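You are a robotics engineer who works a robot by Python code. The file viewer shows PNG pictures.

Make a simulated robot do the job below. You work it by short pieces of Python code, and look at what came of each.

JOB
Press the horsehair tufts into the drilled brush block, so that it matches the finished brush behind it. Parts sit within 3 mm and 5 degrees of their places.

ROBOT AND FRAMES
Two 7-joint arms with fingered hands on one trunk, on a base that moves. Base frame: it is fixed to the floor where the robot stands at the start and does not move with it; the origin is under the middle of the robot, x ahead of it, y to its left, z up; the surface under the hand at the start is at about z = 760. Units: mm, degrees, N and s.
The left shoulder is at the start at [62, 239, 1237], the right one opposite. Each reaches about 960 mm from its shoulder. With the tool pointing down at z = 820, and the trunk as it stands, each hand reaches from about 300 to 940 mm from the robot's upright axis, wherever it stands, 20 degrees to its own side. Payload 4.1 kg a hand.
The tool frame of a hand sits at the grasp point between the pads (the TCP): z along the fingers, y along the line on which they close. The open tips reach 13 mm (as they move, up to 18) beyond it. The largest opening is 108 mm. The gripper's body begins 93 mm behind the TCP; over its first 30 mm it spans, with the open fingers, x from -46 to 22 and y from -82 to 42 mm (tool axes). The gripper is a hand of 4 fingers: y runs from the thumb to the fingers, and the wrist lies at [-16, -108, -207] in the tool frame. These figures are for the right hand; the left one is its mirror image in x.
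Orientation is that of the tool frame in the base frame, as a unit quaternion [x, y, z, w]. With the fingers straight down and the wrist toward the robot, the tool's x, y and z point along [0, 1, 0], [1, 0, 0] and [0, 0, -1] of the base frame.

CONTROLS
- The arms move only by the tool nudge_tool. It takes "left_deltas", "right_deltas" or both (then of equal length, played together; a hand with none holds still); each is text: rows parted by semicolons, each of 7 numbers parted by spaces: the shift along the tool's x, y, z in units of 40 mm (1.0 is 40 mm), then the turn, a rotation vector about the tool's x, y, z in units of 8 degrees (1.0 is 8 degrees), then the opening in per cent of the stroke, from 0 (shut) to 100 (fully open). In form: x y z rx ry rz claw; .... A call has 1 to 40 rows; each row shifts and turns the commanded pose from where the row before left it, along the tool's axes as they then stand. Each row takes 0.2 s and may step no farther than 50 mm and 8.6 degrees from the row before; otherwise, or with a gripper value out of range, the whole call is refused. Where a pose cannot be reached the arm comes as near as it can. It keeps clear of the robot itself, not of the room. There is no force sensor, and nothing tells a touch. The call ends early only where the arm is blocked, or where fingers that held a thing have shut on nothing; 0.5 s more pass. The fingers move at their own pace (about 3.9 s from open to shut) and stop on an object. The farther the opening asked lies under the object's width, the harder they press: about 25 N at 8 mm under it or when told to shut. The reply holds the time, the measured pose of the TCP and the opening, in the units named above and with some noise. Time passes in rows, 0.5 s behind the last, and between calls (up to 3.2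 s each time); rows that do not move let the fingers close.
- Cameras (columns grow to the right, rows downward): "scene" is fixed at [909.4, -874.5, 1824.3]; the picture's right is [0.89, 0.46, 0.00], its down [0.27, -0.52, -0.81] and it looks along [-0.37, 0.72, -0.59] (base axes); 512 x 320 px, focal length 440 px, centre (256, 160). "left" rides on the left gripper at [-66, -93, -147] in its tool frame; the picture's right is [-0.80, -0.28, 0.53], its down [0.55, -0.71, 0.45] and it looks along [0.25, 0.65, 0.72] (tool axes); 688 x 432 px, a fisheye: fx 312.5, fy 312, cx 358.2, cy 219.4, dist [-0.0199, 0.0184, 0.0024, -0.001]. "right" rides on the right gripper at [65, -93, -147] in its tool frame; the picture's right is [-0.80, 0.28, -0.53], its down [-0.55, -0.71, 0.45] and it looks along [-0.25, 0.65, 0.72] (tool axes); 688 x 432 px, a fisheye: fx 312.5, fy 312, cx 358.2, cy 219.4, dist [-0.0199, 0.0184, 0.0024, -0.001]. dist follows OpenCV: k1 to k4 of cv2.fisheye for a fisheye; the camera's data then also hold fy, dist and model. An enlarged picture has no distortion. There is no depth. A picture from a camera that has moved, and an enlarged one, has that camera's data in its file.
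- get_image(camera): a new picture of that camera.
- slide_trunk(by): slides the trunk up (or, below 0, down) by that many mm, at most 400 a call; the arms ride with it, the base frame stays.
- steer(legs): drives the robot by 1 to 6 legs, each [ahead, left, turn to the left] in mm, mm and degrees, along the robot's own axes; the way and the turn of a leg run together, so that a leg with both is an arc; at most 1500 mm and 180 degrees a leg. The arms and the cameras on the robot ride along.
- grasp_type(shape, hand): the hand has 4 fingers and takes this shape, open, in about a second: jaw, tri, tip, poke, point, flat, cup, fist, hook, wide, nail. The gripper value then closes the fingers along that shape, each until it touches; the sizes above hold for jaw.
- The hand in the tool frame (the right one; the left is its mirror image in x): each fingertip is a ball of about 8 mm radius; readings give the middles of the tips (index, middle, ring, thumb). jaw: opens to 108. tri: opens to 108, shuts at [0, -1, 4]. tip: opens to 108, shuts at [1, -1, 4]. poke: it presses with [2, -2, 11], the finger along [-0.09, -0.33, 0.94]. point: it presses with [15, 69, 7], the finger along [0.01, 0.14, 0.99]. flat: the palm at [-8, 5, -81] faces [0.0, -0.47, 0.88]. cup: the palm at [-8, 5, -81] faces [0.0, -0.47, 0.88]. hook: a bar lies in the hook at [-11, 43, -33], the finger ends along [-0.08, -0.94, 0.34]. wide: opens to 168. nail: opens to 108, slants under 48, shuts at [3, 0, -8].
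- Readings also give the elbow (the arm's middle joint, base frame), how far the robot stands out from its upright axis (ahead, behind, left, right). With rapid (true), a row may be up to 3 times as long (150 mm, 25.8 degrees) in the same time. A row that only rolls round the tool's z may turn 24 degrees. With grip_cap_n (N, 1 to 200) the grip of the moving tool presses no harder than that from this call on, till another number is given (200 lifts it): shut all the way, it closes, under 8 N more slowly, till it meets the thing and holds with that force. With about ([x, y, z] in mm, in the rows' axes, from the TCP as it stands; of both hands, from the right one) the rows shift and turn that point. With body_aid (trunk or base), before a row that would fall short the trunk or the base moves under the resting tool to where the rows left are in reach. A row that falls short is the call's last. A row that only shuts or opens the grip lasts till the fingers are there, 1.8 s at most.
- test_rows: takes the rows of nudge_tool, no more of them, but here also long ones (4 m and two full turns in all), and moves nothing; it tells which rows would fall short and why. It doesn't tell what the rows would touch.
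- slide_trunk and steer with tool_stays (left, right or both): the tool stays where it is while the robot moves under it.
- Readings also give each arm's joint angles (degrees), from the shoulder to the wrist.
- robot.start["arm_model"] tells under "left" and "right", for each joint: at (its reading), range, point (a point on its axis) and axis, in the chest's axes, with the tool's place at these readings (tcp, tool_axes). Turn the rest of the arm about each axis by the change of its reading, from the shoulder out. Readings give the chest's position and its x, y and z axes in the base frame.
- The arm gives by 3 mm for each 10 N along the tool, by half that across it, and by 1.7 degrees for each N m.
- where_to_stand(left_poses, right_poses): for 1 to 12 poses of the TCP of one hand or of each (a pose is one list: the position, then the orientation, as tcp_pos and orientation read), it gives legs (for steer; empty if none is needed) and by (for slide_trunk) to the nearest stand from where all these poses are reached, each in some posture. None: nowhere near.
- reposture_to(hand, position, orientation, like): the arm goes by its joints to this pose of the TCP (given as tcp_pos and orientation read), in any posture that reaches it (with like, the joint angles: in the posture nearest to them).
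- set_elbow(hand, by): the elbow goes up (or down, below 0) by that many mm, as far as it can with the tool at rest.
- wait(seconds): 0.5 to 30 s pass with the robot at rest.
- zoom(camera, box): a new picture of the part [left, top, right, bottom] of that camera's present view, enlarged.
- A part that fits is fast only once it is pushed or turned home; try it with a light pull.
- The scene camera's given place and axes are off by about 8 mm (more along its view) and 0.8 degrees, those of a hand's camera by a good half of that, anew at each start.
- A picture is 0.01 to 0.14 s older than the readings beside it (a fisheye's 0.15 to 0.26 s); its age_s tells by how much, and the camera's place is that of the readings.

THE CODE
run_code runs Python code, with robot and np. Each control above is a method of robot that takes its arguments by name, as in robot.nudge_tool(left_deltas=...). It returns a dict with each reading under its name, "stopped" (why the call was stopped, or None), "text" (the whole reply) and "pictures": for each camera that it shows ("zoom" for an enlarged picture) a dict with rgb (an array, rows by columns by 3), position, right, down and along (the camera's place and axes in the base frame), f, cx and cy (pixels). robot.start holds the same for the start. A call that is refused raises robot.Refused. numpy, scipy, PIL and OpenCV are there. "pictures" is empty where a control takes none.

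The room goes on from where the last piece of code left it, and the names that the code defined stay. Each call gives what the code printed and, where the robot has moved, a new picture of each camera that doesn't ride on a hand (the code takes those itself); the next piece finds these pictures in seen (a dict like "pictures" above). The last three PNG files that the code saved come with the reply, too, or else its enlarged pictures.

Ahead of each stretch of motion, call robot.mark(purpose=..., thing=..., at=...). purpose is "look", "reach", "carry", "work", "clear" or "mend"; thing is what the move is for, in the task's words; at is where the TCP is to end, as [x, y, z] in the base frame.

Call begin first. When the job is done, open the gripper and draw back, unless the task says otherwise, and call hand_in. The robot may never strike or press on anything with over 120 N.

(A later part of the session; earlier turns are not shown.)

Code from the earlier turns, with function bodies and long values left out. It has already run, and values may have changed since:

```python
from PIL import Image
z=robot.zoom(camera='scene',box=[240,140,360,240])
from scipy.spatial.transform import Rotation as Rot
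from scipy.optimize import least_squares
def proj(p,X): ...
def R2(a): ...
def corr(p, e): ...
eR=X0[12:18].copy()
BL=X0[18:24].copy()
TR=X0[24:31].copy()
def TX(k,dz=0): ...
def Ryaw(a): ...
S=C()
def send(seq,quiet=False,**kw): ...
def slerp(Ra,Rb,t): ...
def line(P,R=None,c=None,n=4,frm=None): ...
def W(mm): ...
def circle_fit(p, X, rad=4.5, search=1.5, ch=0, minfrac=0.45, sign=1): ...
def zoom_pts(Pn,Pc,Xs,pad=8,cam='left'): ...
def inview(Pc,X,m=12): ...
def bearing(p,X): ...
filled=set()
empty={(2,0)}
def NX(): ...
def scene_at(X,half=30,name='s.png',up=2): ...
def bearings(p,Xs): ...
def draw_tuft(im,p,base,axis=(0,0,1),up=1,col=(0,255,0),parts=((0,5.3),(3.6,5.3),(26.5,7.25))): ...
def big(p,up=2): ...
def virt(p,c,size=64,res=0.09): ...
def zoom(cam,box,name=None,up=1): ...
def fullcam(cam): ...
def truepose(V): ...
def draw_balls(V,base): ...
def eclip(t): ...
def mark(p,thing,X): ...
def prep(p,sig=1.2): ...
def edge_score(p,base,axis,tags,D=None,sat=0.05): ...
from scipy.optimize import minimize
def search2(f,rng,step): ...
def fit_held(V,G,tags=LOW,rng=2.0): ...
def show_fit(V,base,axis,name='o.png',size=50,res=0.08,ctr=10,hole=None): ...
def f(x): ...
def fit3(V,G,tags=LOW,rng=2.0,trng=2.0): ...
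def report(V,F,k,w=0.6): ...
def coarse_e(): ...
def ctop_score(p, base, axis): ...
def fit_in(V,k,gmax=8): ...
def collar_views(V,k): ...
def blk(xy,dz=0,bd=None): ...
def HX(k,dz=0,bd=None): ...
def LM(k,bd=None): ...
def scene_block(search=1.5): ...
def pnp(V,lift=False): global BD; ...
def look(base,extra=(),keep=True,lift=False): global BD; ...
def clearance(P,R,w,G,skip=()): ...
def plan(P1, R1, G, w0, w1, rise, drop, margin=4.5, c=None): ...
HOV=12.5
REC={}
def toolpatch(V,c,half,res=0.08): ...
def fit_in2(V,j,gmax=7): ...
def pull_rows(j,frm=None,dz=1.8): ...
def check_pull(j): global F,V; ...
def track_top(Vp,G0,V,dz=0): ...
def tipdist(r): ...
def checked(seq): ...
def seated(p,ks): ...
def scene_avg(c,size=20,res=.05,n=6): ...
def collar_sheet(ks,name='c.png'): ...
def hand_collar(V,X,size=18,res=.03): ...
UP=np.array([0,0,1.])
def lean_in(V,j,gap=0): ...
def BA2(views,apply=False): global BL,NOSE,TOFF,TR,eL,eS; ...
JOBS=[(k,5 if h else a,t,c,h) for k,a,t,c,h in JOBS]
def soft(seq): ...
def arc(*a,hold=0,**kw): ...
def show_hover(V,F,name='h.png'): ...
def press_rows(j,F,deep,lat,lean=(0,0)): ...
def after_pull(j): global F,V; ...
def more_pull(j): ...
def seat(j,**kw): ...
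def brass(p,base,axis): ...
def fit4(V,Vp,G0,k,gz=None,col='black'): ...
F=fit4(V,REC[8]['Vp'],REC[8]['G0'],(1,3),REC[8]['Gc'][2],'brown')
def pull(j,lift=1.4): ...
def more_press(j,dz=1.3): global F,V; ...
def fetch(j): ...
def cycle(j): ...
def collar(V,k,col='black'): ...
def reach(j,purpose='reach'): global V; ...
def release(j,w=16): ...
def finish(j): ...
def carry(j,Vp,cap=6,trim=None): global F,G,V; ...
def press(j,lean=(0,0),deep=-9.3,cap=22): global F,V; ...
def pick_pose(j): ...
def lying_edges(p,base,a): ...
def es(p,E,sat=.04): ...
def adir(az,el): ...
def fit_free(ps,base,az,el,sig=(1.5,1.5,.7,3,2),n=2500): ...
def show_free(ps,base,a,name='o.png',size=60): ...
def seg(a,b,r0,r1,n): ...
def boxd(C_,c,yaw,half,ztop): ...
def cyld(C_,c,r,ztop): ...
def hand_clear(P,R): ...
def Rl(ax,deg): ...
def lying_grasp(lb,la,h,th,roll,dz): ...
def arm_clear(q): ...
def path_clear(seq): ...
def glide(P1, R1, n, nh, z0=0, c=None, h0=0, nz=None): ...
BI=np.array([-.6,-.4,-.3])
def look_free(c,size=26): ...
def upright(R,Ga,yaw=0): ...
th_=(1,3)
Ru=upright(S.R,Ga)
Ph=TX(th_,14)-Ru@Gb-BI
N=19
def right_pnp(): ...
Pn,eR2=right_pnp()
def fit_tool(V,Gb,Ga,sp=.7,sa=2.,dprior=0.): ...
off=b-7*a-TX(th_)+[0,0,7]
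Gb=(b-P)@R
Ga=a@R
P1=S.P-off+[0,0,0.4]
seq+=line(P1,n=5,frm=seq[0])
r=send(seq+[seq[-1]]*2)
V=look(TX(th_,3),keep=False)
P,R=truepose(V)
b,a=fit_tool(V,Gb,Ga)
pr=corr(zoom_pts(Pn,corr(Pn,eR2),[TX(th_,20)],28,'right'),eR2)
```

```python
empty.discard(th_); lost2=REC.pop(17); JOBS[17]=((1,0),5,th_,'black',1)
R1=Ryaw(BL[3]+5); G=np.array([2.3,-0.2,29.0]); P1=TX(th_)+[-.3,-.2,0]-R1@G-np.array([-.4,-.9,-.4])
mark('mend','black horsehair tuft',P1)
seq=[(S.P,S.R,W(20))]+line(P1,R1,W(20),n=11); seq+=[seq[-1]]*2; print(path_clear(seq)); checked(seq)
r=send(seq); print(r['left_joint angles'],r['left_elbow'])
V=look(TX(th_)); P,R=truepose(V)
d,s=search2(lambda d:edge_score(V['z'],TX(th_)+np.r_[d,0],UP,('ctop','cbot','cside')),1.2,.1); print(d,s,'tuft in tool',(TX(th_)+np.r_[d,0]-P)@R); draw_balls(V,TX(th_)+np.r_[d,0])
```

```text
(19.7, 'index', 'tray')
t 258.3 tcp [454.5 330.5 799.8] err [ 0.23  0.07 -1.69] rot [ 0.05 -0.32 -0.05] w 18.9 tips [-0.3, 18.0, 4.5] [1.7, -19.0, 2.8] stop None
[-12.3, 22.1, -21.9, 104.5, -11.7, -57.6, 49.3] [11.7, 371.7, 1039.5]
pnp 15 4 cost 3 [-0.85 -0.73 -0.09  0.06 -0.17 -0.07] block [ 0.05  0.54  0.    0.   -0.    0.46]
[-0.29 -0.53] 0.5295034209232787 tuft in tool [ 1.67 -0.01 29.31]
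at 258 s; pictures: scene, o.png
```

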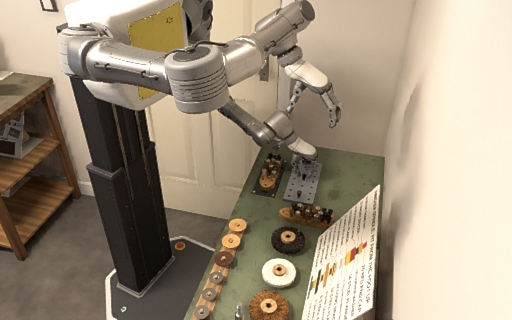

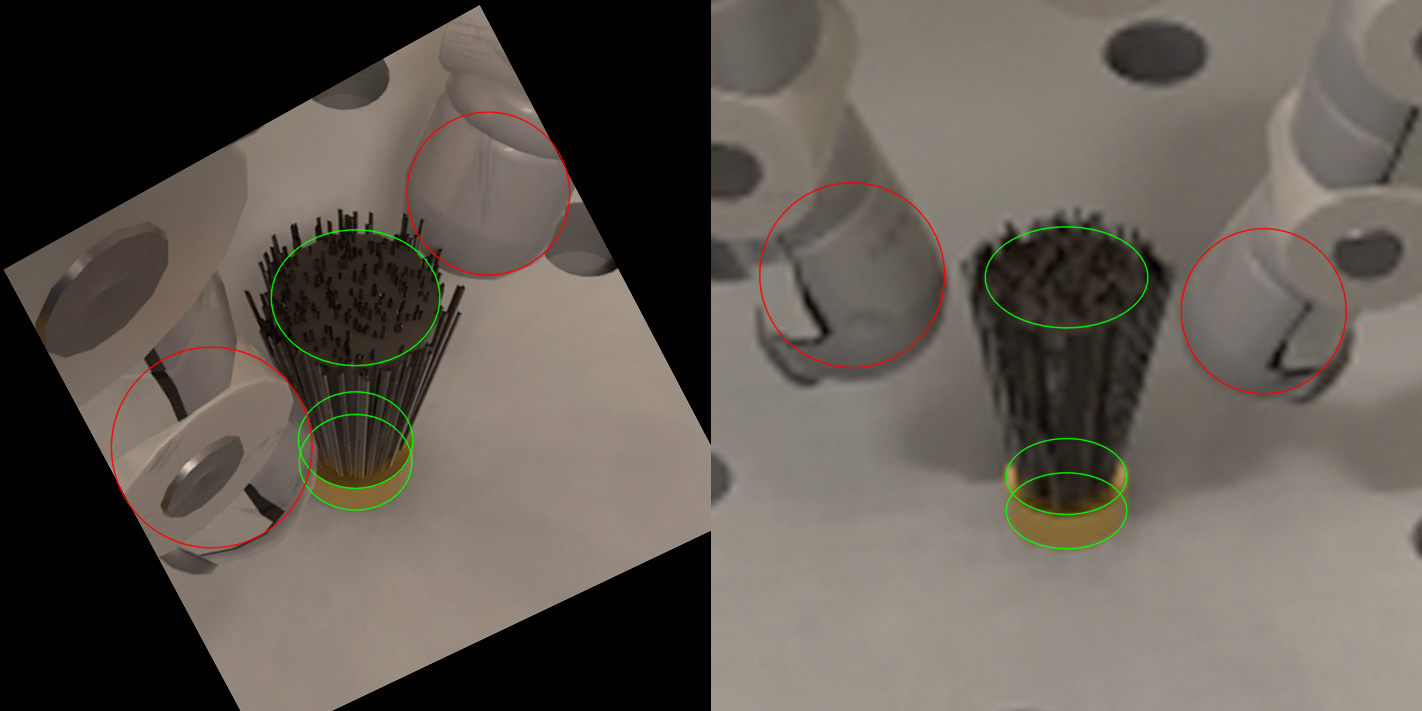

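```python
def carry(j,Vp,cap=6,trim=None,dxy=(0,0)):
    global V,F,G
    k,a,t,col,hard=JOBS[j]; P,R=truepose(Vp); X=TX(t)+np.r_[dxy,0]; REC[j]={'G0':(X-P)@R,'Vp':Vp}
    Pg=S.P if trim is None else S.P+S.R@np.array(trim)
    r=send(([] if trim is None else [(Pg,S.R,S.c)])+[(Pg,S.R,0)],grip_cap_n=cap)
    assert 22<tipdist(r)<29,'odd width'
    Vc=look(TX(t)); P,R=truepose(Vc); G=(X-P)@R; REC[j].update(pickbias=P-Vc['cP'],Gc=G.copy()); print('gripped at',G,'top',track_top(Vp,REC[j]['G0'],Vc,G[2]-REC[j]['G0'][2]))
    assert G[2]<31.6,'high grip'
    S.R=R
    G=np.array([G[0]-0.1,-0.7,G[2]-0.3]); empty.add(t)
    P1=HX(k,HOV)-S.R@G-(REC[j]['pickbias']+np.array([0,-.2,0]))
    P0=S.P.copy(); pre=[(P0+[0,0,z],S.R,0) for z in (1.5,4.5,8)]; S.P=pre[-1][0]
    try: seq=pre+plan(P1,S.R,G,10.5,10.5,6,6)
    finally: S.P=P0
    seq=checked(seq+[seq[-1]]*2)
    mark('carry',col+' horsehair tuft',P1)
    r=send(seq); print(r['left_joint angles'],r['left_elbow'],r['chest position'])
    V=look(HX(k,HOV),extra=[HX(k,-10)]); F=fit4(V,Vp,REC[j]['G0'],k,REC[j]['Gc'][2],col)
    return show_hover(V,F)
carry(17,V,trim=[-.45,0,.2],dxy=d);
```

```text
t 259.6 tcp [454.5 330.5 799.7] err [ 0.09  0.5  -1.59] rot [ 0.05 -0.32 -0.05] w 11.0 tips [-1.3, 11.7, 4.6] [0.0, -15.5, 3.0] stop None
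pnp 15 3 cost 3 [-0.78 -0.32  0.01  0.11 -0.16 -0.08] block [ 0.    0.56  0.    0.   -0.    0.5 ]
gripped at [ 1.73 -0.21 29.21] top (array([ 1.91, -1.69,  2.21]), 0.8555166125297546)
arc [862.4   5.    1.    7.    6.    4. ] end clearances 4.8 1.5
t 263.3 tcp [337.5 266.1 825.5] err [-0.2   0.85  0.07] rot [-0.06 -0.16  0.03] w 10.9 tips [-1.3, 11.7, 4.6] [0.0, -15.5, 3.0] stop None
[-28.0, 18.1, -28.7, 118.2, -25.8, -59.8, 52.6] [-92.6, 331.1, 1058.3] [3.9, -0.5, 1395.2]
pnp 13 3 cost 2 [ 0.14 -0.41  0.36  0.04  0.    0.02] block [ 0.04  0.61 -0.    0.    0.    0.45]
match 0.82 scores 0.58 1.04 brass 1.00 t -0.9 lag -0.1 top [ 1.99 -1.05  2.21] G [ 1.55 -0.38 28.42] tilt [-2.45 -0.68] plug off, gap [ 1.54  0.2  13.35]
at 263 s; pictures: scene, h.png
```

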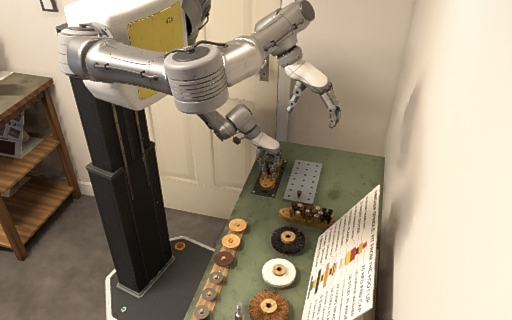

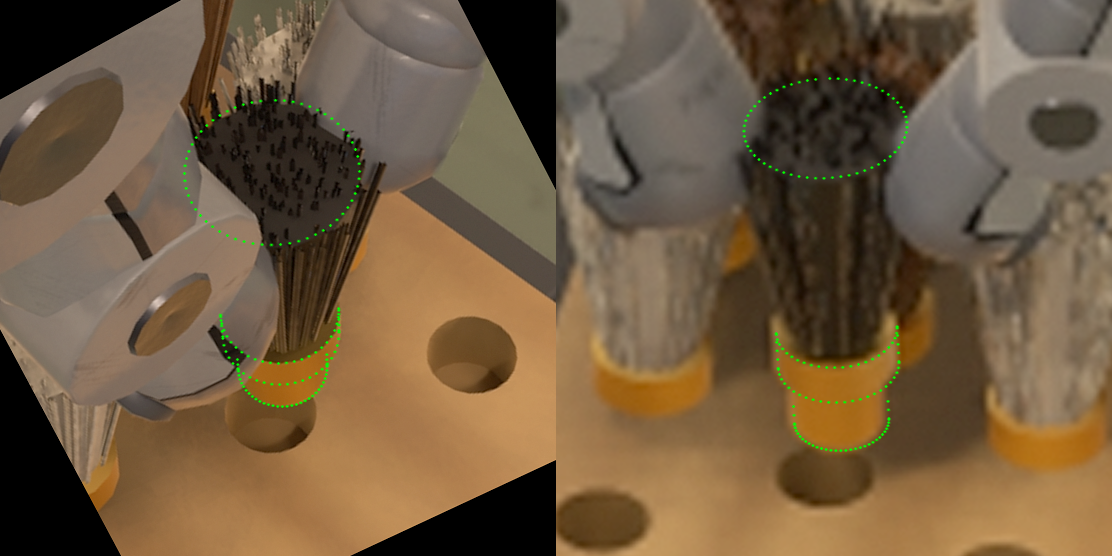

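```python
j=17;k=(1,0); Fh=F
seq=press_rows(j,F,-9.3,np.array([1.8,-1.0,0]),lean=(0.4,-1.8)); mark('work','black horsehair tuft',REC[j]['seat'])
send(seq[:4]+[seq[3]])
V=look(HX(k,4),keep=False); F=collar(V,k,'black'); print(F['G'],V['tP']-V['cP']-REC[j]['hovbias']); lean_in(V,j,4.3); show_fit(V,HX(k,4.3),UP,size=64,res=.1);
```

```text
t 264.8 tcp [340.  263.5 822.2] err [ 2.08 -0.87  5.93] rot [-0.43 -0.02 -0.2 ] w 12.2 tips [-1.3, 11.7, 4.6] [0.2, -13.6, 2.7] stop None
pnp 12 2 cost 14 [ 1.16 -2.19  6.48 -0.28  0.11 -0.1 ] block [ 0.07  0.51 -0.    0.    0.    0.45]
(1, 0) collar gap by top 2.00 (0.15), by bottom 1.90 (0.59), by scene 0.45 (0.57)
[ 3.56 -0.34 37.74] [ 1.03 -1.78  6.12]
top off [3.91 1.16] match 0.85 by outline [-2.01  1.22] 0.20 lean deg [7.72 2.3 ] top in tool [4.35 2.53 7.48]
at 265 s; pictures: scene, o.png
```

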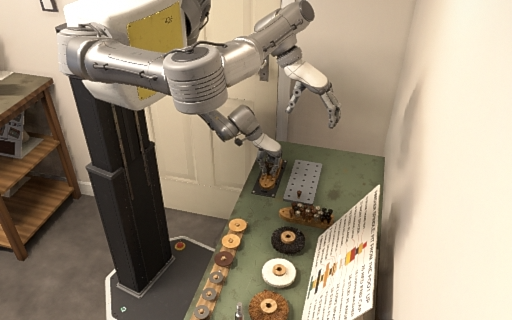

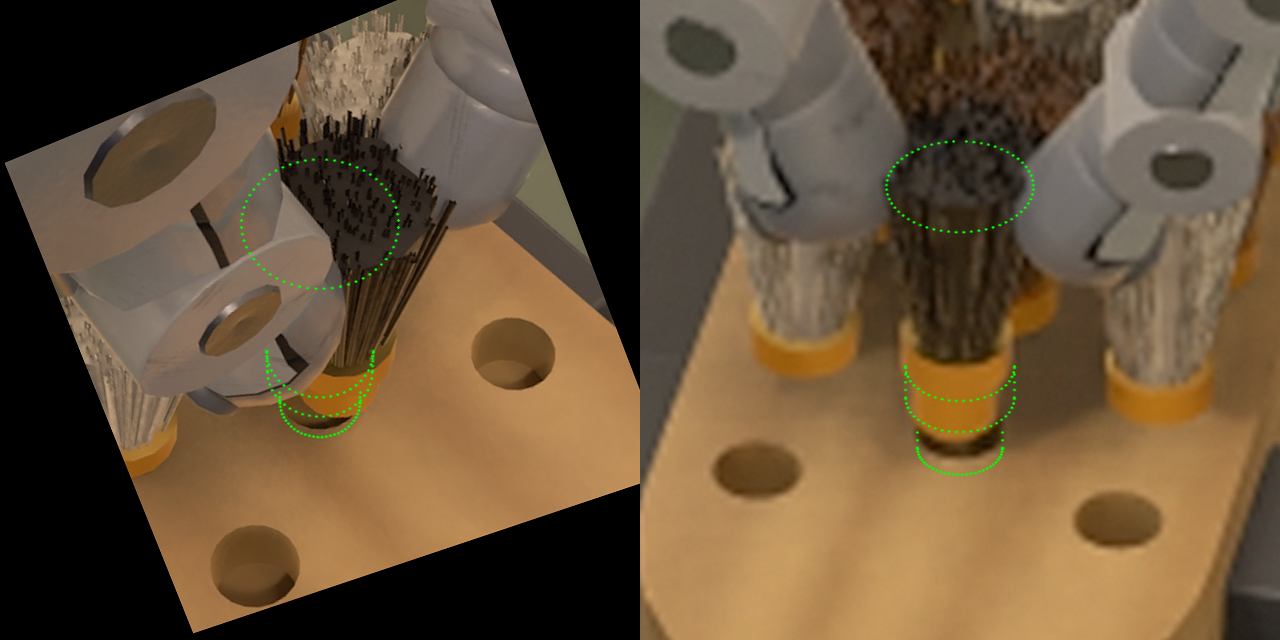

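```python
P,R=truepose(V)
for kk in((0,1),(2,1),(1,1)): print(kk,'top in tool',(HX(kk,30)-P)@R)
F2=fit4(V,REC[17]['Vp'],REC[17]['G0'],k,REC[17]['Gc'][2],'black')
Pn,eR2=right_pnp(); pr=corr(zoom_pts(Pn,corr(Pn,eR2),[HX(k,25)],22,'right'),eR2)
ps=scene_at(HX(k,28),14,None); pz=corr(zoom_pts(V['cam'],corr(V['cam'],V['e']),[HX(k,28)],62),V['e'])
ims=[]
for p in (pz,ps,pr):
    q=virt(p,HX(k,28)+[0,4,0],66,.11); im=(255*(q['rgb']/255.)**0.75).astype(np.uint8)
    for kk in((0,1),(2,1)): draw_tuft(im,q,HX(kk),parts=((4,5.46),(30,8.5)))
    ims.append(im)
Image.fromarray(np.hstack(ims)).save('o.png')
for jj in (5,8,11,14):
    Vq=REC[jj]['Vpress']; Pq,Rq=truepose(Vq); i=JOBS[jj][0][1]+1; print(jj,[(HX(kk,30,Vq['BD'])-Pq)@Rq for kk in((0,i),(2,i))],Vq['tips'][[3,0]].tolist())
```

```text
(0, 1) top in tool [ 16.3  -19.09  10.04]
(2, 1) top in tool [13.46 17.74  8.43]
(1, 1) top in tool [25.34  0.14  9.53]
match 0.85 scores 0.60 1.00 brass 1.00 t -1.6 lag -0.1 top [ 1.99 -0.57  2.21] G [ 1.43 -0.42 27.93] tilt [ 1.02 -1.52] plug off, gap [ 0.9  -2.01 10.91]
{(0, 2): [-0.6, -1.8], (2, 2): [-0.6, -1.8], (1, 3): [-0.7, -1.8], (0, 1): [-0.6, -1.8], (1, 2): [-0.6, -1.8], (0, 4): [-0.7, -1.9], (2, 1): [-0.6, -1.8], (0, 0): [-0.5, -1.8], (1, 1): [-0.6, -1.8], (0, 3): [-0.6, -1.9], (1, 4): [-0.7, -1.9], (2, 5): [-0.8, -2.0], (2, 4): [-0.8, -1.9], (1, 5): [-0.8, -2.0], (2, 3): [-0.7, -1.9], (2, 6): [-0.8, -2.1], (2, 0): [-0.6, -1.7]}
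5 [array([ 16.31, -16.01,  -3.52]), array([13.29, 20.8 , -1.62])] [[-1.4, -11.7, 1.0], [-1.1, 12.1, 4.9]]
8 [array([ 16.68, -15.7 ,  -3.14]), array([13.4 , 21.09, -1.16])] [[-1.7, -11.4, 2.2], [-3.4, 11.9, 3.6]]
11 [array([ 15.91, -15.91,  -4.48]), array([12.84, 20.93, -3.34])] [[-1.3, -11.1, 2.3], [-1.9, 13.4, 3.5]]
14 [array([ 16.3 , -14.94,  -5.39]), array([13.12, 21.72, -1.7 ])] [[-2.0, -11.1, 1.9], [-2.4, 12.5, 4.0]]
at 265 s; pictures: o.png
```

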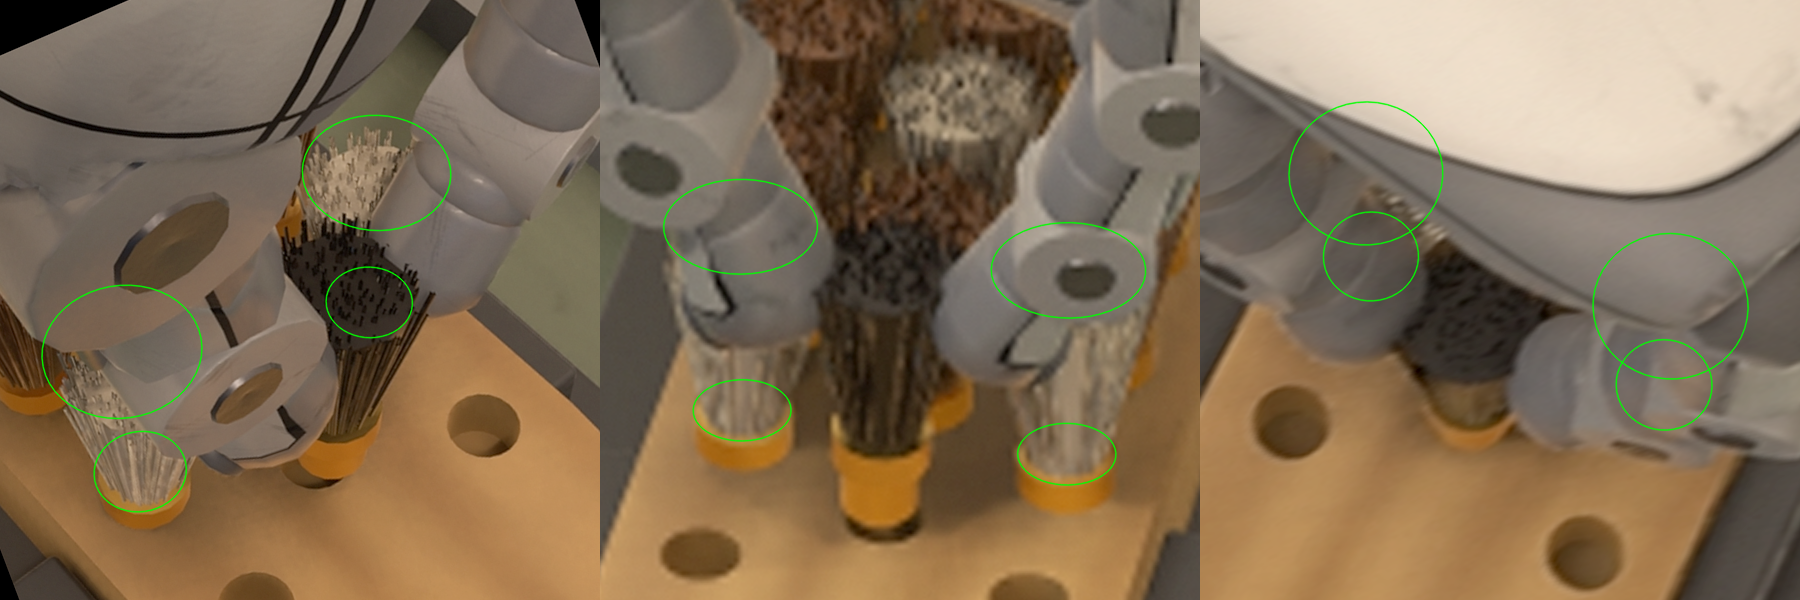

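```python
uu=np.r_[R2(BL[3])@[0,1.],0]; vv=np.r_[R2(BL[3])@[1.,0],0]
Ga=F2['axis']@R; Gb=np.array([1.5,-0.35,28.2])
want=UP*np.cos(np.radians(6))-uu*np.sin(np.radians(6))
R1=Rl(UP,-1.5)@S.R; R1=Rot.from_rotvec(np.cross(R1@Ga,want)).as_matrix()@R1
P1=HX(k,5.0)-R1@(Gb-7*Ga)-REC[17]['hovbias']
mark('mend','black horsehair tuft',P1)
seq=[(S.P+[.3,-.5,3.5],S.R,0),(S.P+[.5,-1.2,7.5],S.R,0)]; seq+=line(P1,R1,n=3,frm=seq[-1]); r=send(seq+[seq[-1]]*2)
V=look(HX(k,12),extra=[HX(k,-10)],keep=False); F=fit4(V,REC[17]['Vp'],REC[17]['G0'],k,REC[17]['Gc'][2]-.5,'black'); show_hover(V,F)
P,R=truepose(V)
for kk in((0,1),(2,1)): print(kk,'top in tool',(HX(kk,30)-P)@R)
```

```text
t 266.7 tcp [339.1 262.7 823.6] err [0.9  0.87 0.11] rot [-0.18 -0.13  0.2 ] w 10.7 tips [-2.9, 12.0, 3.6] [0.4, -14.9, 2.9] stop None
pnp 12 3 cost 2 [-0.13 -0.41  0.44 -0.04 -0.01  0.13] block [ 0.06  0.54 -0.    0.   -0.    0.43]
match 0.88 scores 0.66 1.05 brass 1.00 t -0.7 lag -0.1 top [ 1.59 -0.81  1.71] G [ 1.07 -0.88 28.13] tilt [ 2.48 -4.87] plug off, gap [-0.75 -0.73 12.1 ]
(0, 1) top in tool [ 15.5  -18.38  12.07]
(2, 1) top in tool [13.47 18.53 10.88]
at 267 s; pictures: scene, h.png
```

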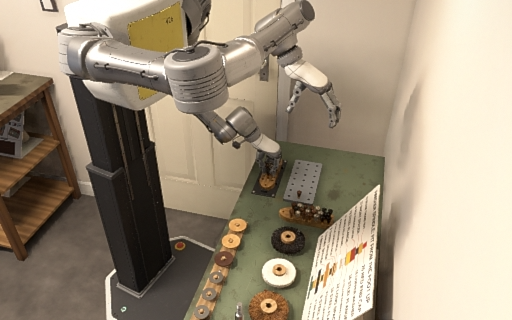

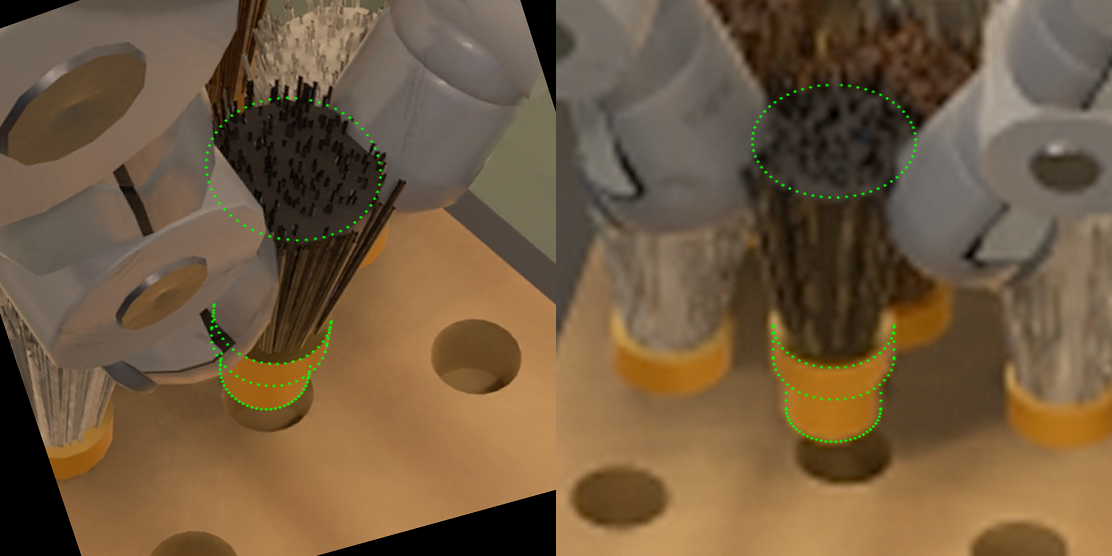

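```python
import inspect
print(JOBS[17],JOBS[18], REC[17].keys())
for k in [(1,0),(0,0),(2,0),(0,1),(2,1),(1,1)]: print(k,HX(k))
V=look(HX((1,0),HOV),extra=[HX((1,0),-10)],keep=False)
F=fit4(V,REC[17]['Vp'],REC[17]['G0'],(1,0),REC[17]['Gc'][2],'black'); show_hover(V,F)
print(V['tP'],V['cP']); print({k:v for k,v in S.r.items() if 'tip' in k or 'width' in k})
```

```text
((1, 0), 5, (1, 3), 'black', 1) ((0, 0), -25, (1, 0), 'brown', 0) dict_keys(['G0', 'Vp', 'pickbias', 'Gc', 'hovbias', 'G1', 'seat', 'R1', 'lat'])
(1, 0) [335.81 266.09 784.02]
(0, 0) [320.34 251.51 784.02]
(2, 0) [356.26 260.27 784.02]
(0, 1) [315.36 271.9  784.02]
(2, 1) [351.29 280.66 784.02]
(1, 1) [330.84 286.48 784.02]
pnp 12 3 cost 1 [-0.14 -0.41  0.45 -0.04 -0.01  0.12] block [ 0.05  0.54 -0.    0.    0.    0.43]
match 0.89 scores 0.65 1.03 brass 1.00 t -1.1 lag -0.1 top [ 1.83 -0.57  2.21] G [ 1.14 -0.82 28.35] tilt [ 2.48 -4.76] plug off, gap [-0.73 -0.65 11.9 ]
[338.07 261.42 823.94] [338.2  261.83 823.49]
{'left_width': 10.7, 'left_fingertips': [[-2.9, 12.0, 3.6], [8.6, -1.6, -64.5], [27.4, -4.5, -70.7], [0.4, -14.9, 2.9]], 'right_width': 107.8, 'right_fingertips': [[9.1, 60.4, 3.9], [-9.6, 62.5, 2.8], [-28.1, 61.9, -0.8], [-7.2, -60.7, 2.5]]}
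at 267 s; pictures: h.png
```

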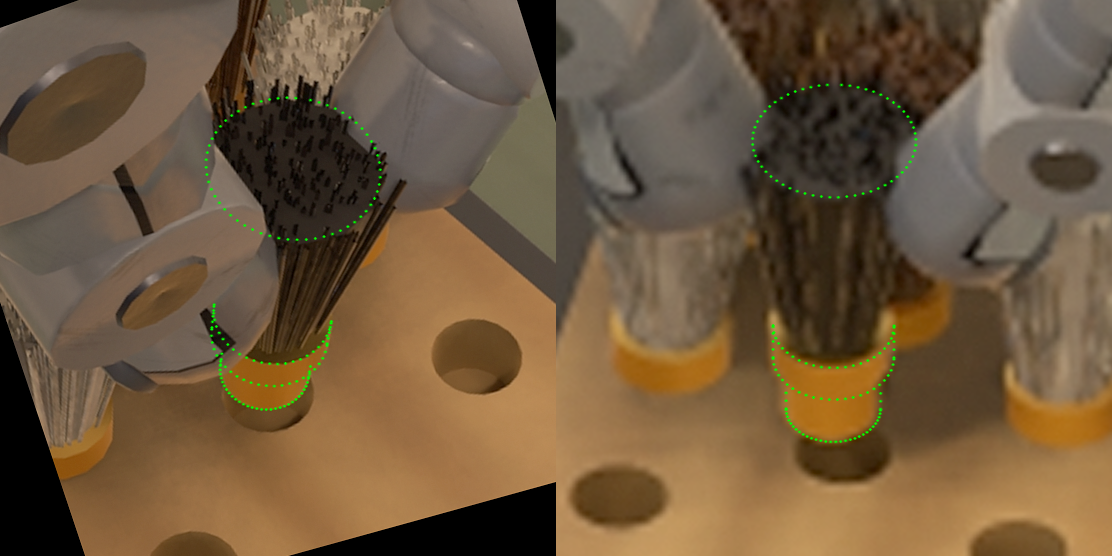

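```python
j=17;k=(1,0)
seq=press_rows(17,F,-9.3,np.array([1.8,-1.0,0]),lean=(1.5,-6.3))
mark('work','black horsehair tuft',REC[j]['seat'])
s=seq[:4]; r=send(s+[s[-1]]*2)
V=look(HX(k,4),extra=[HX(k,-10)],keep=False)
F2=fit4(V,REC[17]['Vp'],REC[17]['G0'],(1,0),REC[17]['Gc'][2],'black'); show_hover(V,F2)
print('deflection',V['tP']-V['cP']-REC[j]['hovbias'])
P,R=truepose(V)
for kk in [(0,1),(2,1)]: print((HX(kk,30)-P)@R)
```

```text
t 268.4 tcp [339.6 260.6 816. ] err [ 1.28 -0.96  0.18] rot [-0.21 -0.24  0.18] w 11.3 tips [-1.1, 11.6, 4.6] [0.4, -14.9, 2.9] stop None
pnp 11 3 cost 4 [ 0.3  -1.76  1.34 -0.06 -0.18  0.22] block [ 0.07  0.57 -0.    0.    0.    0.44]
match 0.85 scores 0.36 0.96 brass 0.90 t -1.5 lag -0.6 top [ 1.83 -0.33  2.21] G [ 2.47 -0.79 27.95] tilt [ 2.21 -9.26] plug off, gap [0.05 0.2  5.8 ]
deflection [ 0.43 -1.35  0.89]
[ 17.86 -18.67   5.35]
[15.77 18.25  5.11]
at 268 s; pictures: scene, h.png
```

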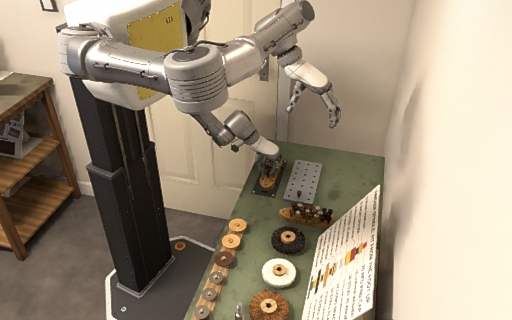

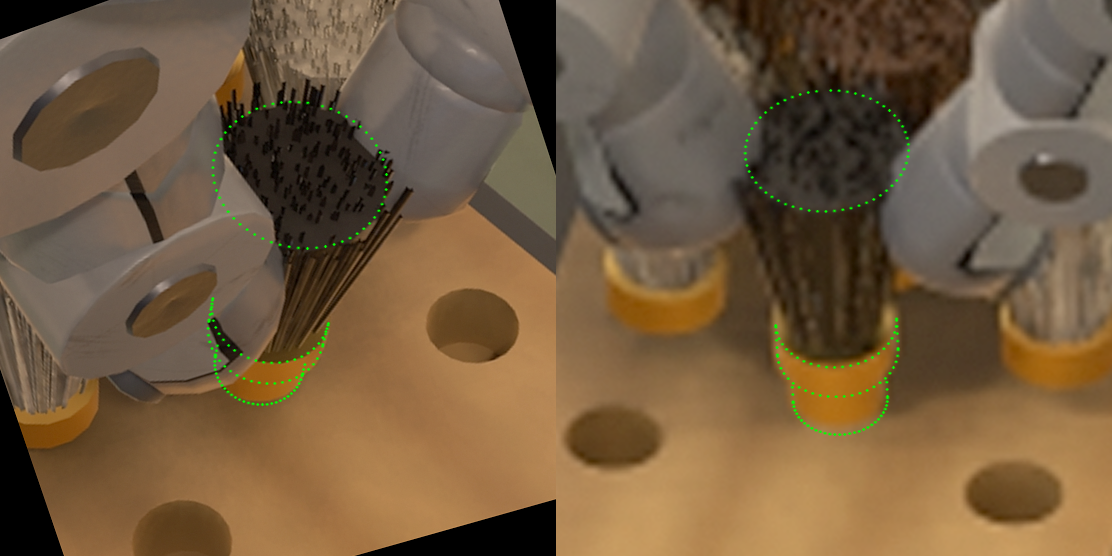

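```python
P1=S.P+uu*2.2+[0,0,-2.0]+vv*(-.3)
s=line(P1,n=3); r=send(s+[s[-1]]*2)
def chk17():
    global V,F2
    V=look(HX(k,4),extra=[HX(k,-10)],keep=False)
    c=collar(V,k,'black'); d,q=lean_in(V,17,max(0,c['gap']))
    print('gap',c['gap'],'G',c['G'])
    print('deflection',V['tP']-V['cP']-REC[17]['hovbias'])
    P,R=truepose(V)
    for kk in [(0,1),(2,1)]: print((HX(kk,30)-P)@R)
    Image.fromarray(c['im']).save('p.png'); return c
c=chk17()
```

```text
t 269.9 tcp [339.4 261.7 815.8] err [ 1.88 -1.93  1.98] rot [-0.26 -0.48  0.07] w 9.9 tips [-1.3, 11.7, 5.2] [0.2, -13.2, 3.9] stop None
pnp 12 3 cost 7 [ 1.28 -2.42  2.69 -0.13 -0.27  0.21] block [ 0.01  0.57 -0.    0.    0.    0.4 ]
(1, 0) collar gap by top 2.35 (0.33), by bottom 1.75 (0.55), by scene 4.15 (0.65)
top off [ 2.52 -2.36] match 0.90 by outline [1.44 0.71] 0.24 lean deg [ 4.98 -4.66] top in tool [2.3  0.22 2.53]
gap 3.250000000000004 G [ 1.86 -1.55 29.69]
deflection [ 1.42 -2.01  2.24]
[ 16.7  -19.35   4.51]
[14.58 17.56  4.31]
at 270 s; pictures: scene, p.png
```

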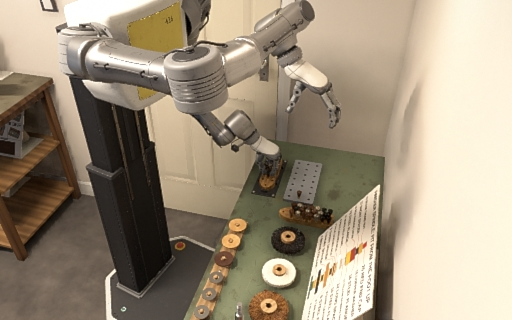

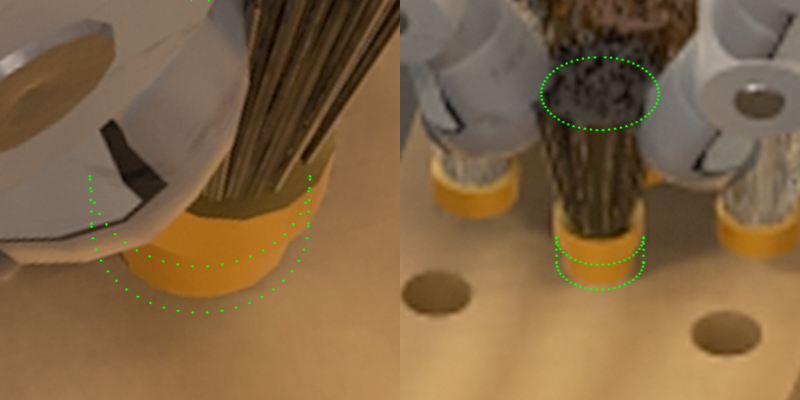

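```python
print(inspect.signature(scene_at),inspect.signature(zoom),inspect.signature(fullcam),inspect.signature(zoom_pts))
p=scene_at(HX(k,24),36,'a.png',2)
pr=robot.get_image(camera='right')['pictures']['right']
pts=[HX(k,24)+np.array([a,b,h]) for a in(-30,30) for b in(-30,30) for h in(-25,20)]
z=zoom_pts('right',corr(pr,eR),pts,2); Image.fromarray(z['rgb']).save('b.png')
pl=robot.get_image(camera='left')['pictures']['left']; Image.fromarray(pl['rgb']).resize((1376,864)).save('c.png')
```

```text
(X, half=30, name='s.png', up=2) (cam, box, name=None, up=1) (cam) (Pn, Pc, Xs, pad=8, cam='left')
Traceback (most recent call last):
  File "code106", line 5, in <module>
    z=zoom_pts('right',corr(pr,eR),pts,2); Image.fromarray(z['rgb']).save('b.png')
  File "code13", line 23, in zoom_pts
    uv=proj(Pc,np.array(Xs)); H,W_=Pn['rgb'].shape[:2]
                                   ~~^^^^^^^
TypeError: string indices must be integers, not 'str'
at 270 s; pictures: a.png
```

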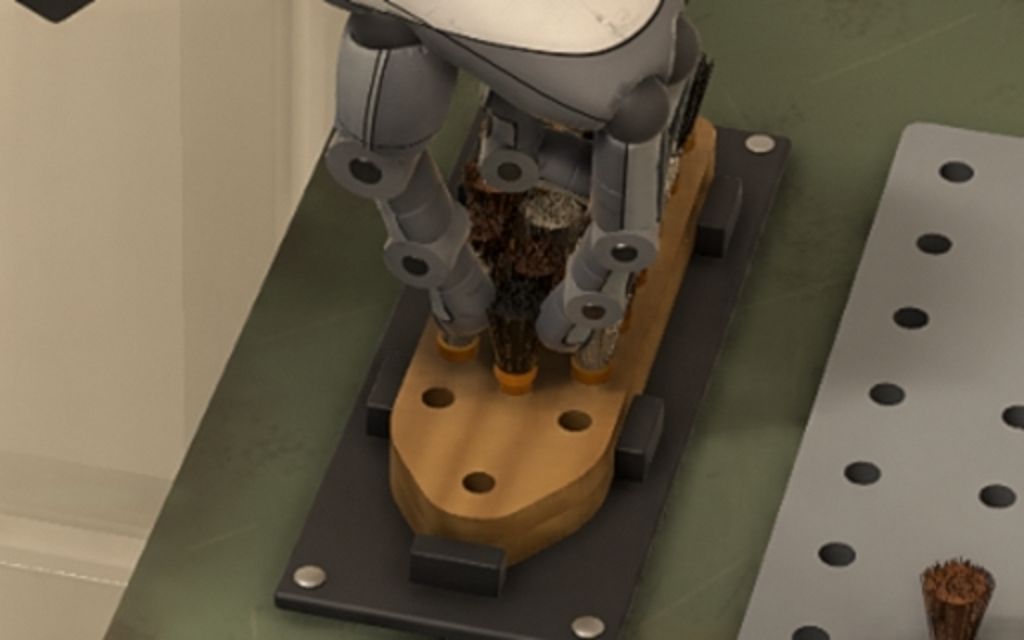

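```python
z=zoom_pts(pr,corr(pr,eR),pts,2,cam='right'); Image.fromarray(z['rgb']).save('b.png')
pl=robot.get_image(camera='left')['pictures']['left']
z2=zoom_pts(pl,corr(pl,V['e']),pts,2); Image.fromarray(z2['rgb']).resize((z2['rgb'].shape[1]*3//2,z2['rgb'].shape[0]*3//2)).save('c.png')
p=scene_at(HX(k,20),18,'a.png',2)
for jj in REC:
    if JOBS[jj][4] and 'Vpress' in REC[jj]:
        Vp=REC[jj]['Vpress']; P,R=truepose(Vp); kk=JOBS[jj][0]
        print(jj,JOBS[jj],'tips',Vp['tips'][0],Vp['tips'][3],'axis',(HX(kk,27)-P)@R,[ (HX(q,30)-P)@R for q in ((0,kk[1]+1),(2,kk[1]+1))], Vp['tP']-Vp['cP'])
```

```text
5 ((1, 4), 5, (2, 6), 'white', 1) tips [-1.1 12.1  4.9] [ -1.4 -11.7   1. ] axis [4.26 1.73 0.13] [array([ 16.16, -15.77,  -3.51]), array([13.42, 21.06, -1.61])] [ 0.7  -1.46  6.84]
8 ((1, 3), 5, (1, 6), 'brown', 1) tips [-3.4 11.9  3.6] [ -1.7 -11.4   2.2] axis [4.59 1.02 0.6 ] [array([ 16.61, -16.37,  -3.18]), array([13.58, 20.43, -1.2 ])] [ 0.64 -1.63  7.14]
11 ((1, 2), 5, (2, 3), 'white', 1) tips [-1.9 13.4  3.5] [ -1.3 -11.1   2.3] axis [ 3.77  2.3  -1.  ] [array([ 15.68, -15.23,  -4.47]), array([12.84, 21.62, -3.32])] [ 0.83 -2.71  6.69]
14 ((1, 1), 5, (0, 0), 'brown', 1) tips [-2.4 12.5  4. ] [ -2.  -11.1   1.9] axis [ 4.17  2.55 -0.73] [array([ 16.14, -14.66,  -5.36]), array([13.19, 22.02, -1.67])] [ 1.2  -2.05  6.91]
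at 270 s; pictures: b.png, c.png, a.png
```

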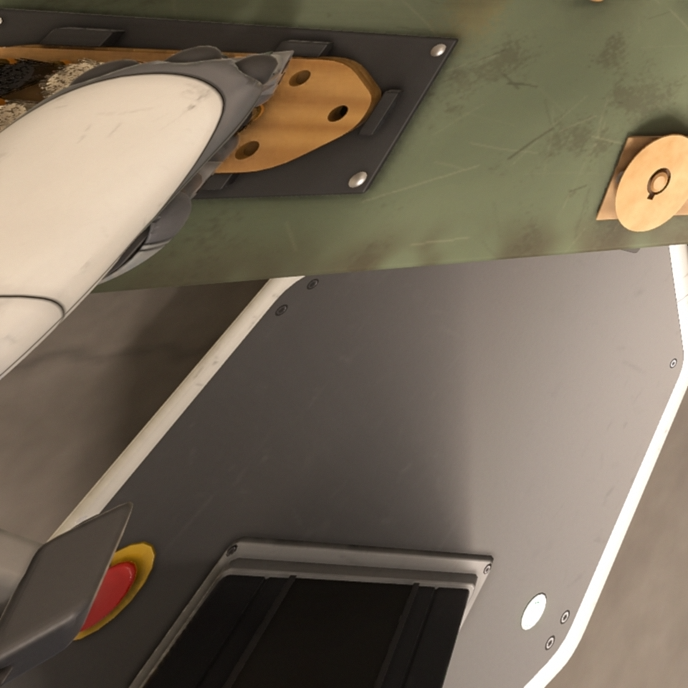

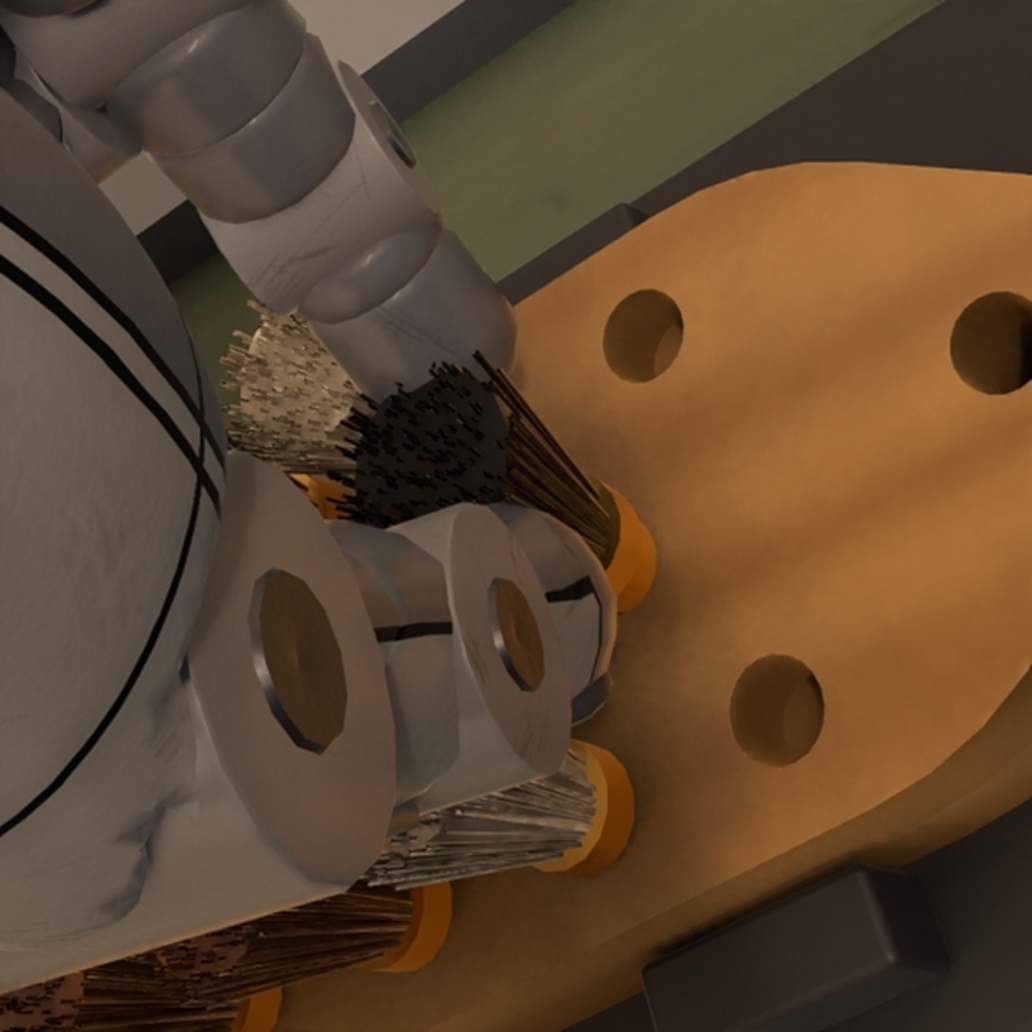

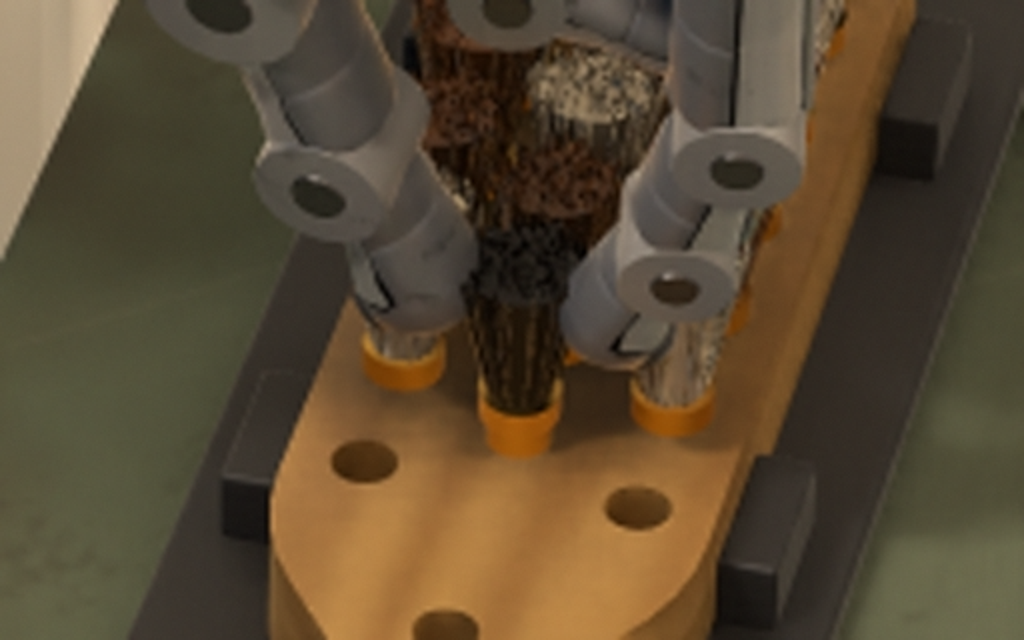

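```python
P,R=truepose(V)
Pt=HX(k,27)-R@np.array([4.4,2.0,-0.6]); Pc=Pt-np.array([.85,-2.0,6.9])
print('now cmd',S.P,'true',P,'target true',Pt,'cmd',Pc, 'delta',Pc-S.P)
P0=S.P.copy(); D=Pc-P0
seq=[(P0+D*[.55,.3,.06],S.R,0),(P0+D*[.8,.5,.22],S.R,0)]
mark('work','black horsehair tuft',Pt)
send(seq)
seq=[(P0+D*[.85,.55,.3],S.R,0),(P0+D*[.92,.7,.6],S.R,0),(P0+D*[.97,.9,.88],S.R,0),(Pc,S.R,0),(Pc,S.R,0),(Pc,S.R,0)]
r=send(seq,grip_cap_n=22)
c=chk17()
```

```text
now cmd [337.52 263.63 813.82] true [338.8  261.21 816.51] target true [335.09 261.42 809.89] cmd [334.24 263.42 802.99] delta [ -3.29  -0.21 -10.83]
t 270.8 tcp [337.7 262.8 816. ] err [ 2.81 -0.73  4.57] rot [-0.16 -0.56  0.16] w 10.2 tips [-1.3, 11.7, 5.2] [0.2, -13.2, 3.9] stop None
t 272.5 tcp [337.3 262.  809.2] err [ 3.06 -1.42  6.21] rot [-0.14 -0.72  0.15] w 8.7 tips [-1.2, 11.7, 3.9] [0.0, -13.2, 2.6] stop None
pnp 12 3 cost 20 [ 2.33 -1.49  6.68  0.   -0.6   0.21] block [-0.33  0.48 -0.    0.    0.    0.2 ]
(1, 0) collar gap by top -1.00 (0.67), by bottom -0.50 (0.53), by scene -0.65 (0.73)
top off [ 0.32 -3.13] match 0.75 by outline [-0.82  0.12] 0.28 lean deg [ 0.63 -6.18] top in tool [ 1.34 -0.7  -1.2 ]
gap -0.6499999999999997 G [ 1.03 -0.31 26.62]
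deflection [ 2.47 -1.08  6.23]
[ 16.3  -17.88  -2.53]
[14.02 19.03 -2.51]
at 272 s; pictures: scene, p.png
```

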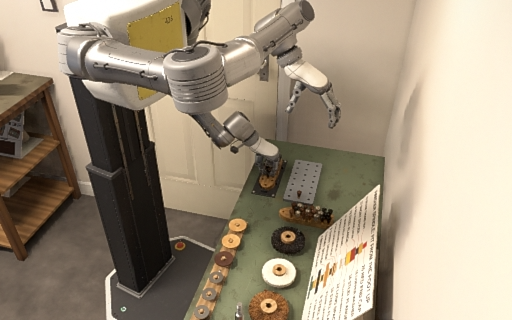

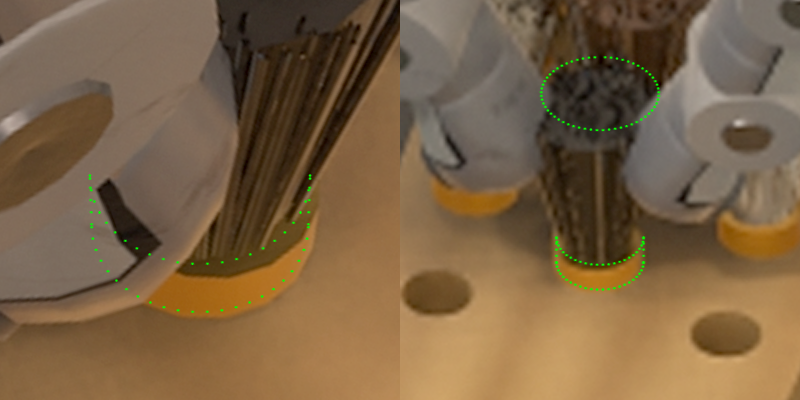

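```python
filled.add(k); REC[17]['Vpress']=V
P,R=truepose(V); P1=P-REC[17]['hovbias']+np.array([-.5,1.6,3.5])
mark('work','black horsehair tuft',P1)
s=line(P1,n=4); r=send(s+[s[-1]]*2,grip_cap_n=5)
im=after_pull(17); d,q=lean_in(V,17,max(0,F['gap'])); Image.fromarray(im).save('p.png')
p=scene_at(HX(k,20),18,'a.png',2)
```

```text
t 274.2 tcp [337.7 264.2 812.6] err [ 1.5   0.26 -0.12] rot [-0.21 -0.23  0.09] w 10.0 tips [-1.2, 10.6, 5.0] [0.4, -14.7, 3.3] stop None
pnp 12 3 cost 4 [ 0.1  -1.1   0.12 -0.15 -0.12  0.22] block [-0.72  0.62  0.63 -0.34  0.    0.03]
(1, 0) collar gap by top -0.85 (1.12), by bottom -0.35 (0.64), by scene -0.45 (0.72)
block lifted at the hole by 0.93 G [ 0.09 -0.58 28.56] bias change [ 0.24 -0.69 -0.33]
top off [-0.22 -1.93] match 0.75 by outline [ 0.26 -1.92] 0.28 lean deg [-0.43 -3.81] top in tool [ 1.82 -1.32  1.11]
at 274 s; pictures: scene, p.png, a.png
```

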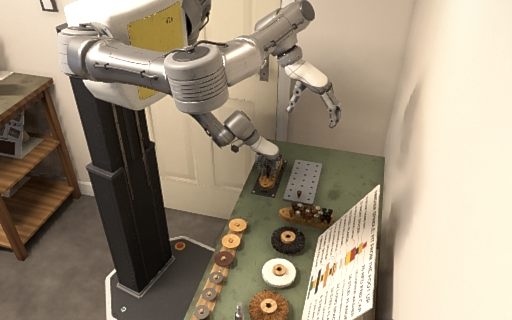

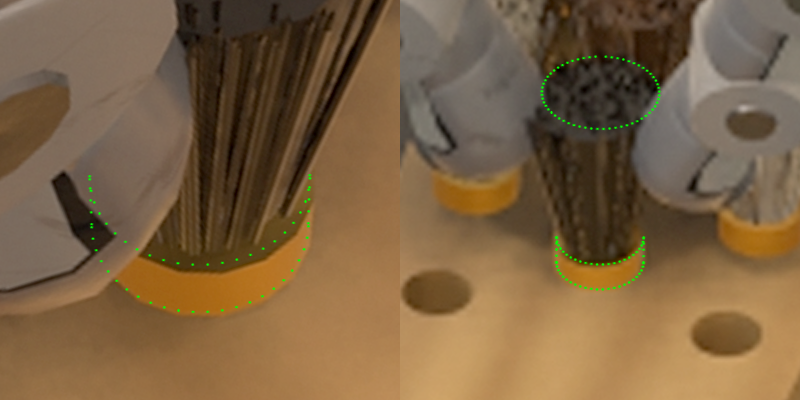

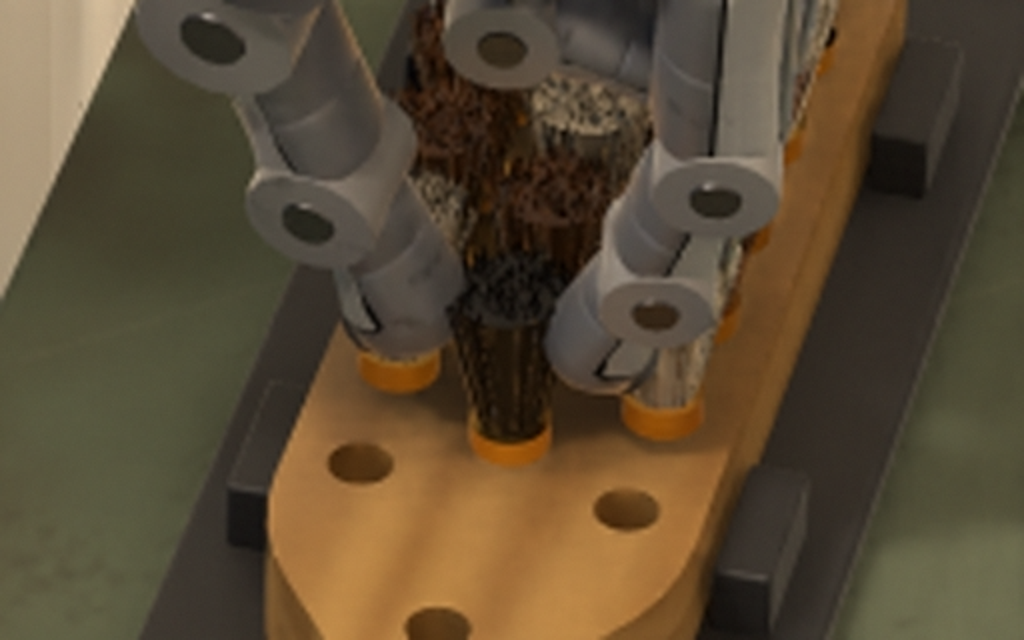

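```python
print(JOBS[12:])
JOBS[18]=((2,0),25,(1,0),'brown',0)
Pd=S.P+np.array([.8,-1.8,-1.5])
mark('clear','black horsehair tuft',Pd)
r=send([(Pd+[0,.6,.1],S.R,0),(Pd,S.R,W(16)),(Pd,S.R,W(16))])
print(tipdist(r))
p=scene_at(HX(k,20),18,'a.png',2)
```

```text
[((2, 2), 25, (1, 2), 'brown', 0), ((0, 2), -25, (1, 1), 'brown', 0), ((1, 1), 5, (0, 0), 'brown', 1), ((2, 1), 25, (2, 2), 'white', 0), ((0, 1), -25, (2, 1), 'white', 0), ((1, 0), 5, (1, 3), 'black', 1), ((0, 0), -25, (1, 0), 'brown', 0)]
t 275.9 tcp [337.3 261.4 810.8] err [ 0.3  -0.74 -0.42] rot [-0.14 -0.14  0.09] w 14.4 tips [-0.3, 15.6, 4.5] [-0.5, -17.3, 2.4] stop None
32.96755981264006
at 276 s; pictures: scene, a.png
```

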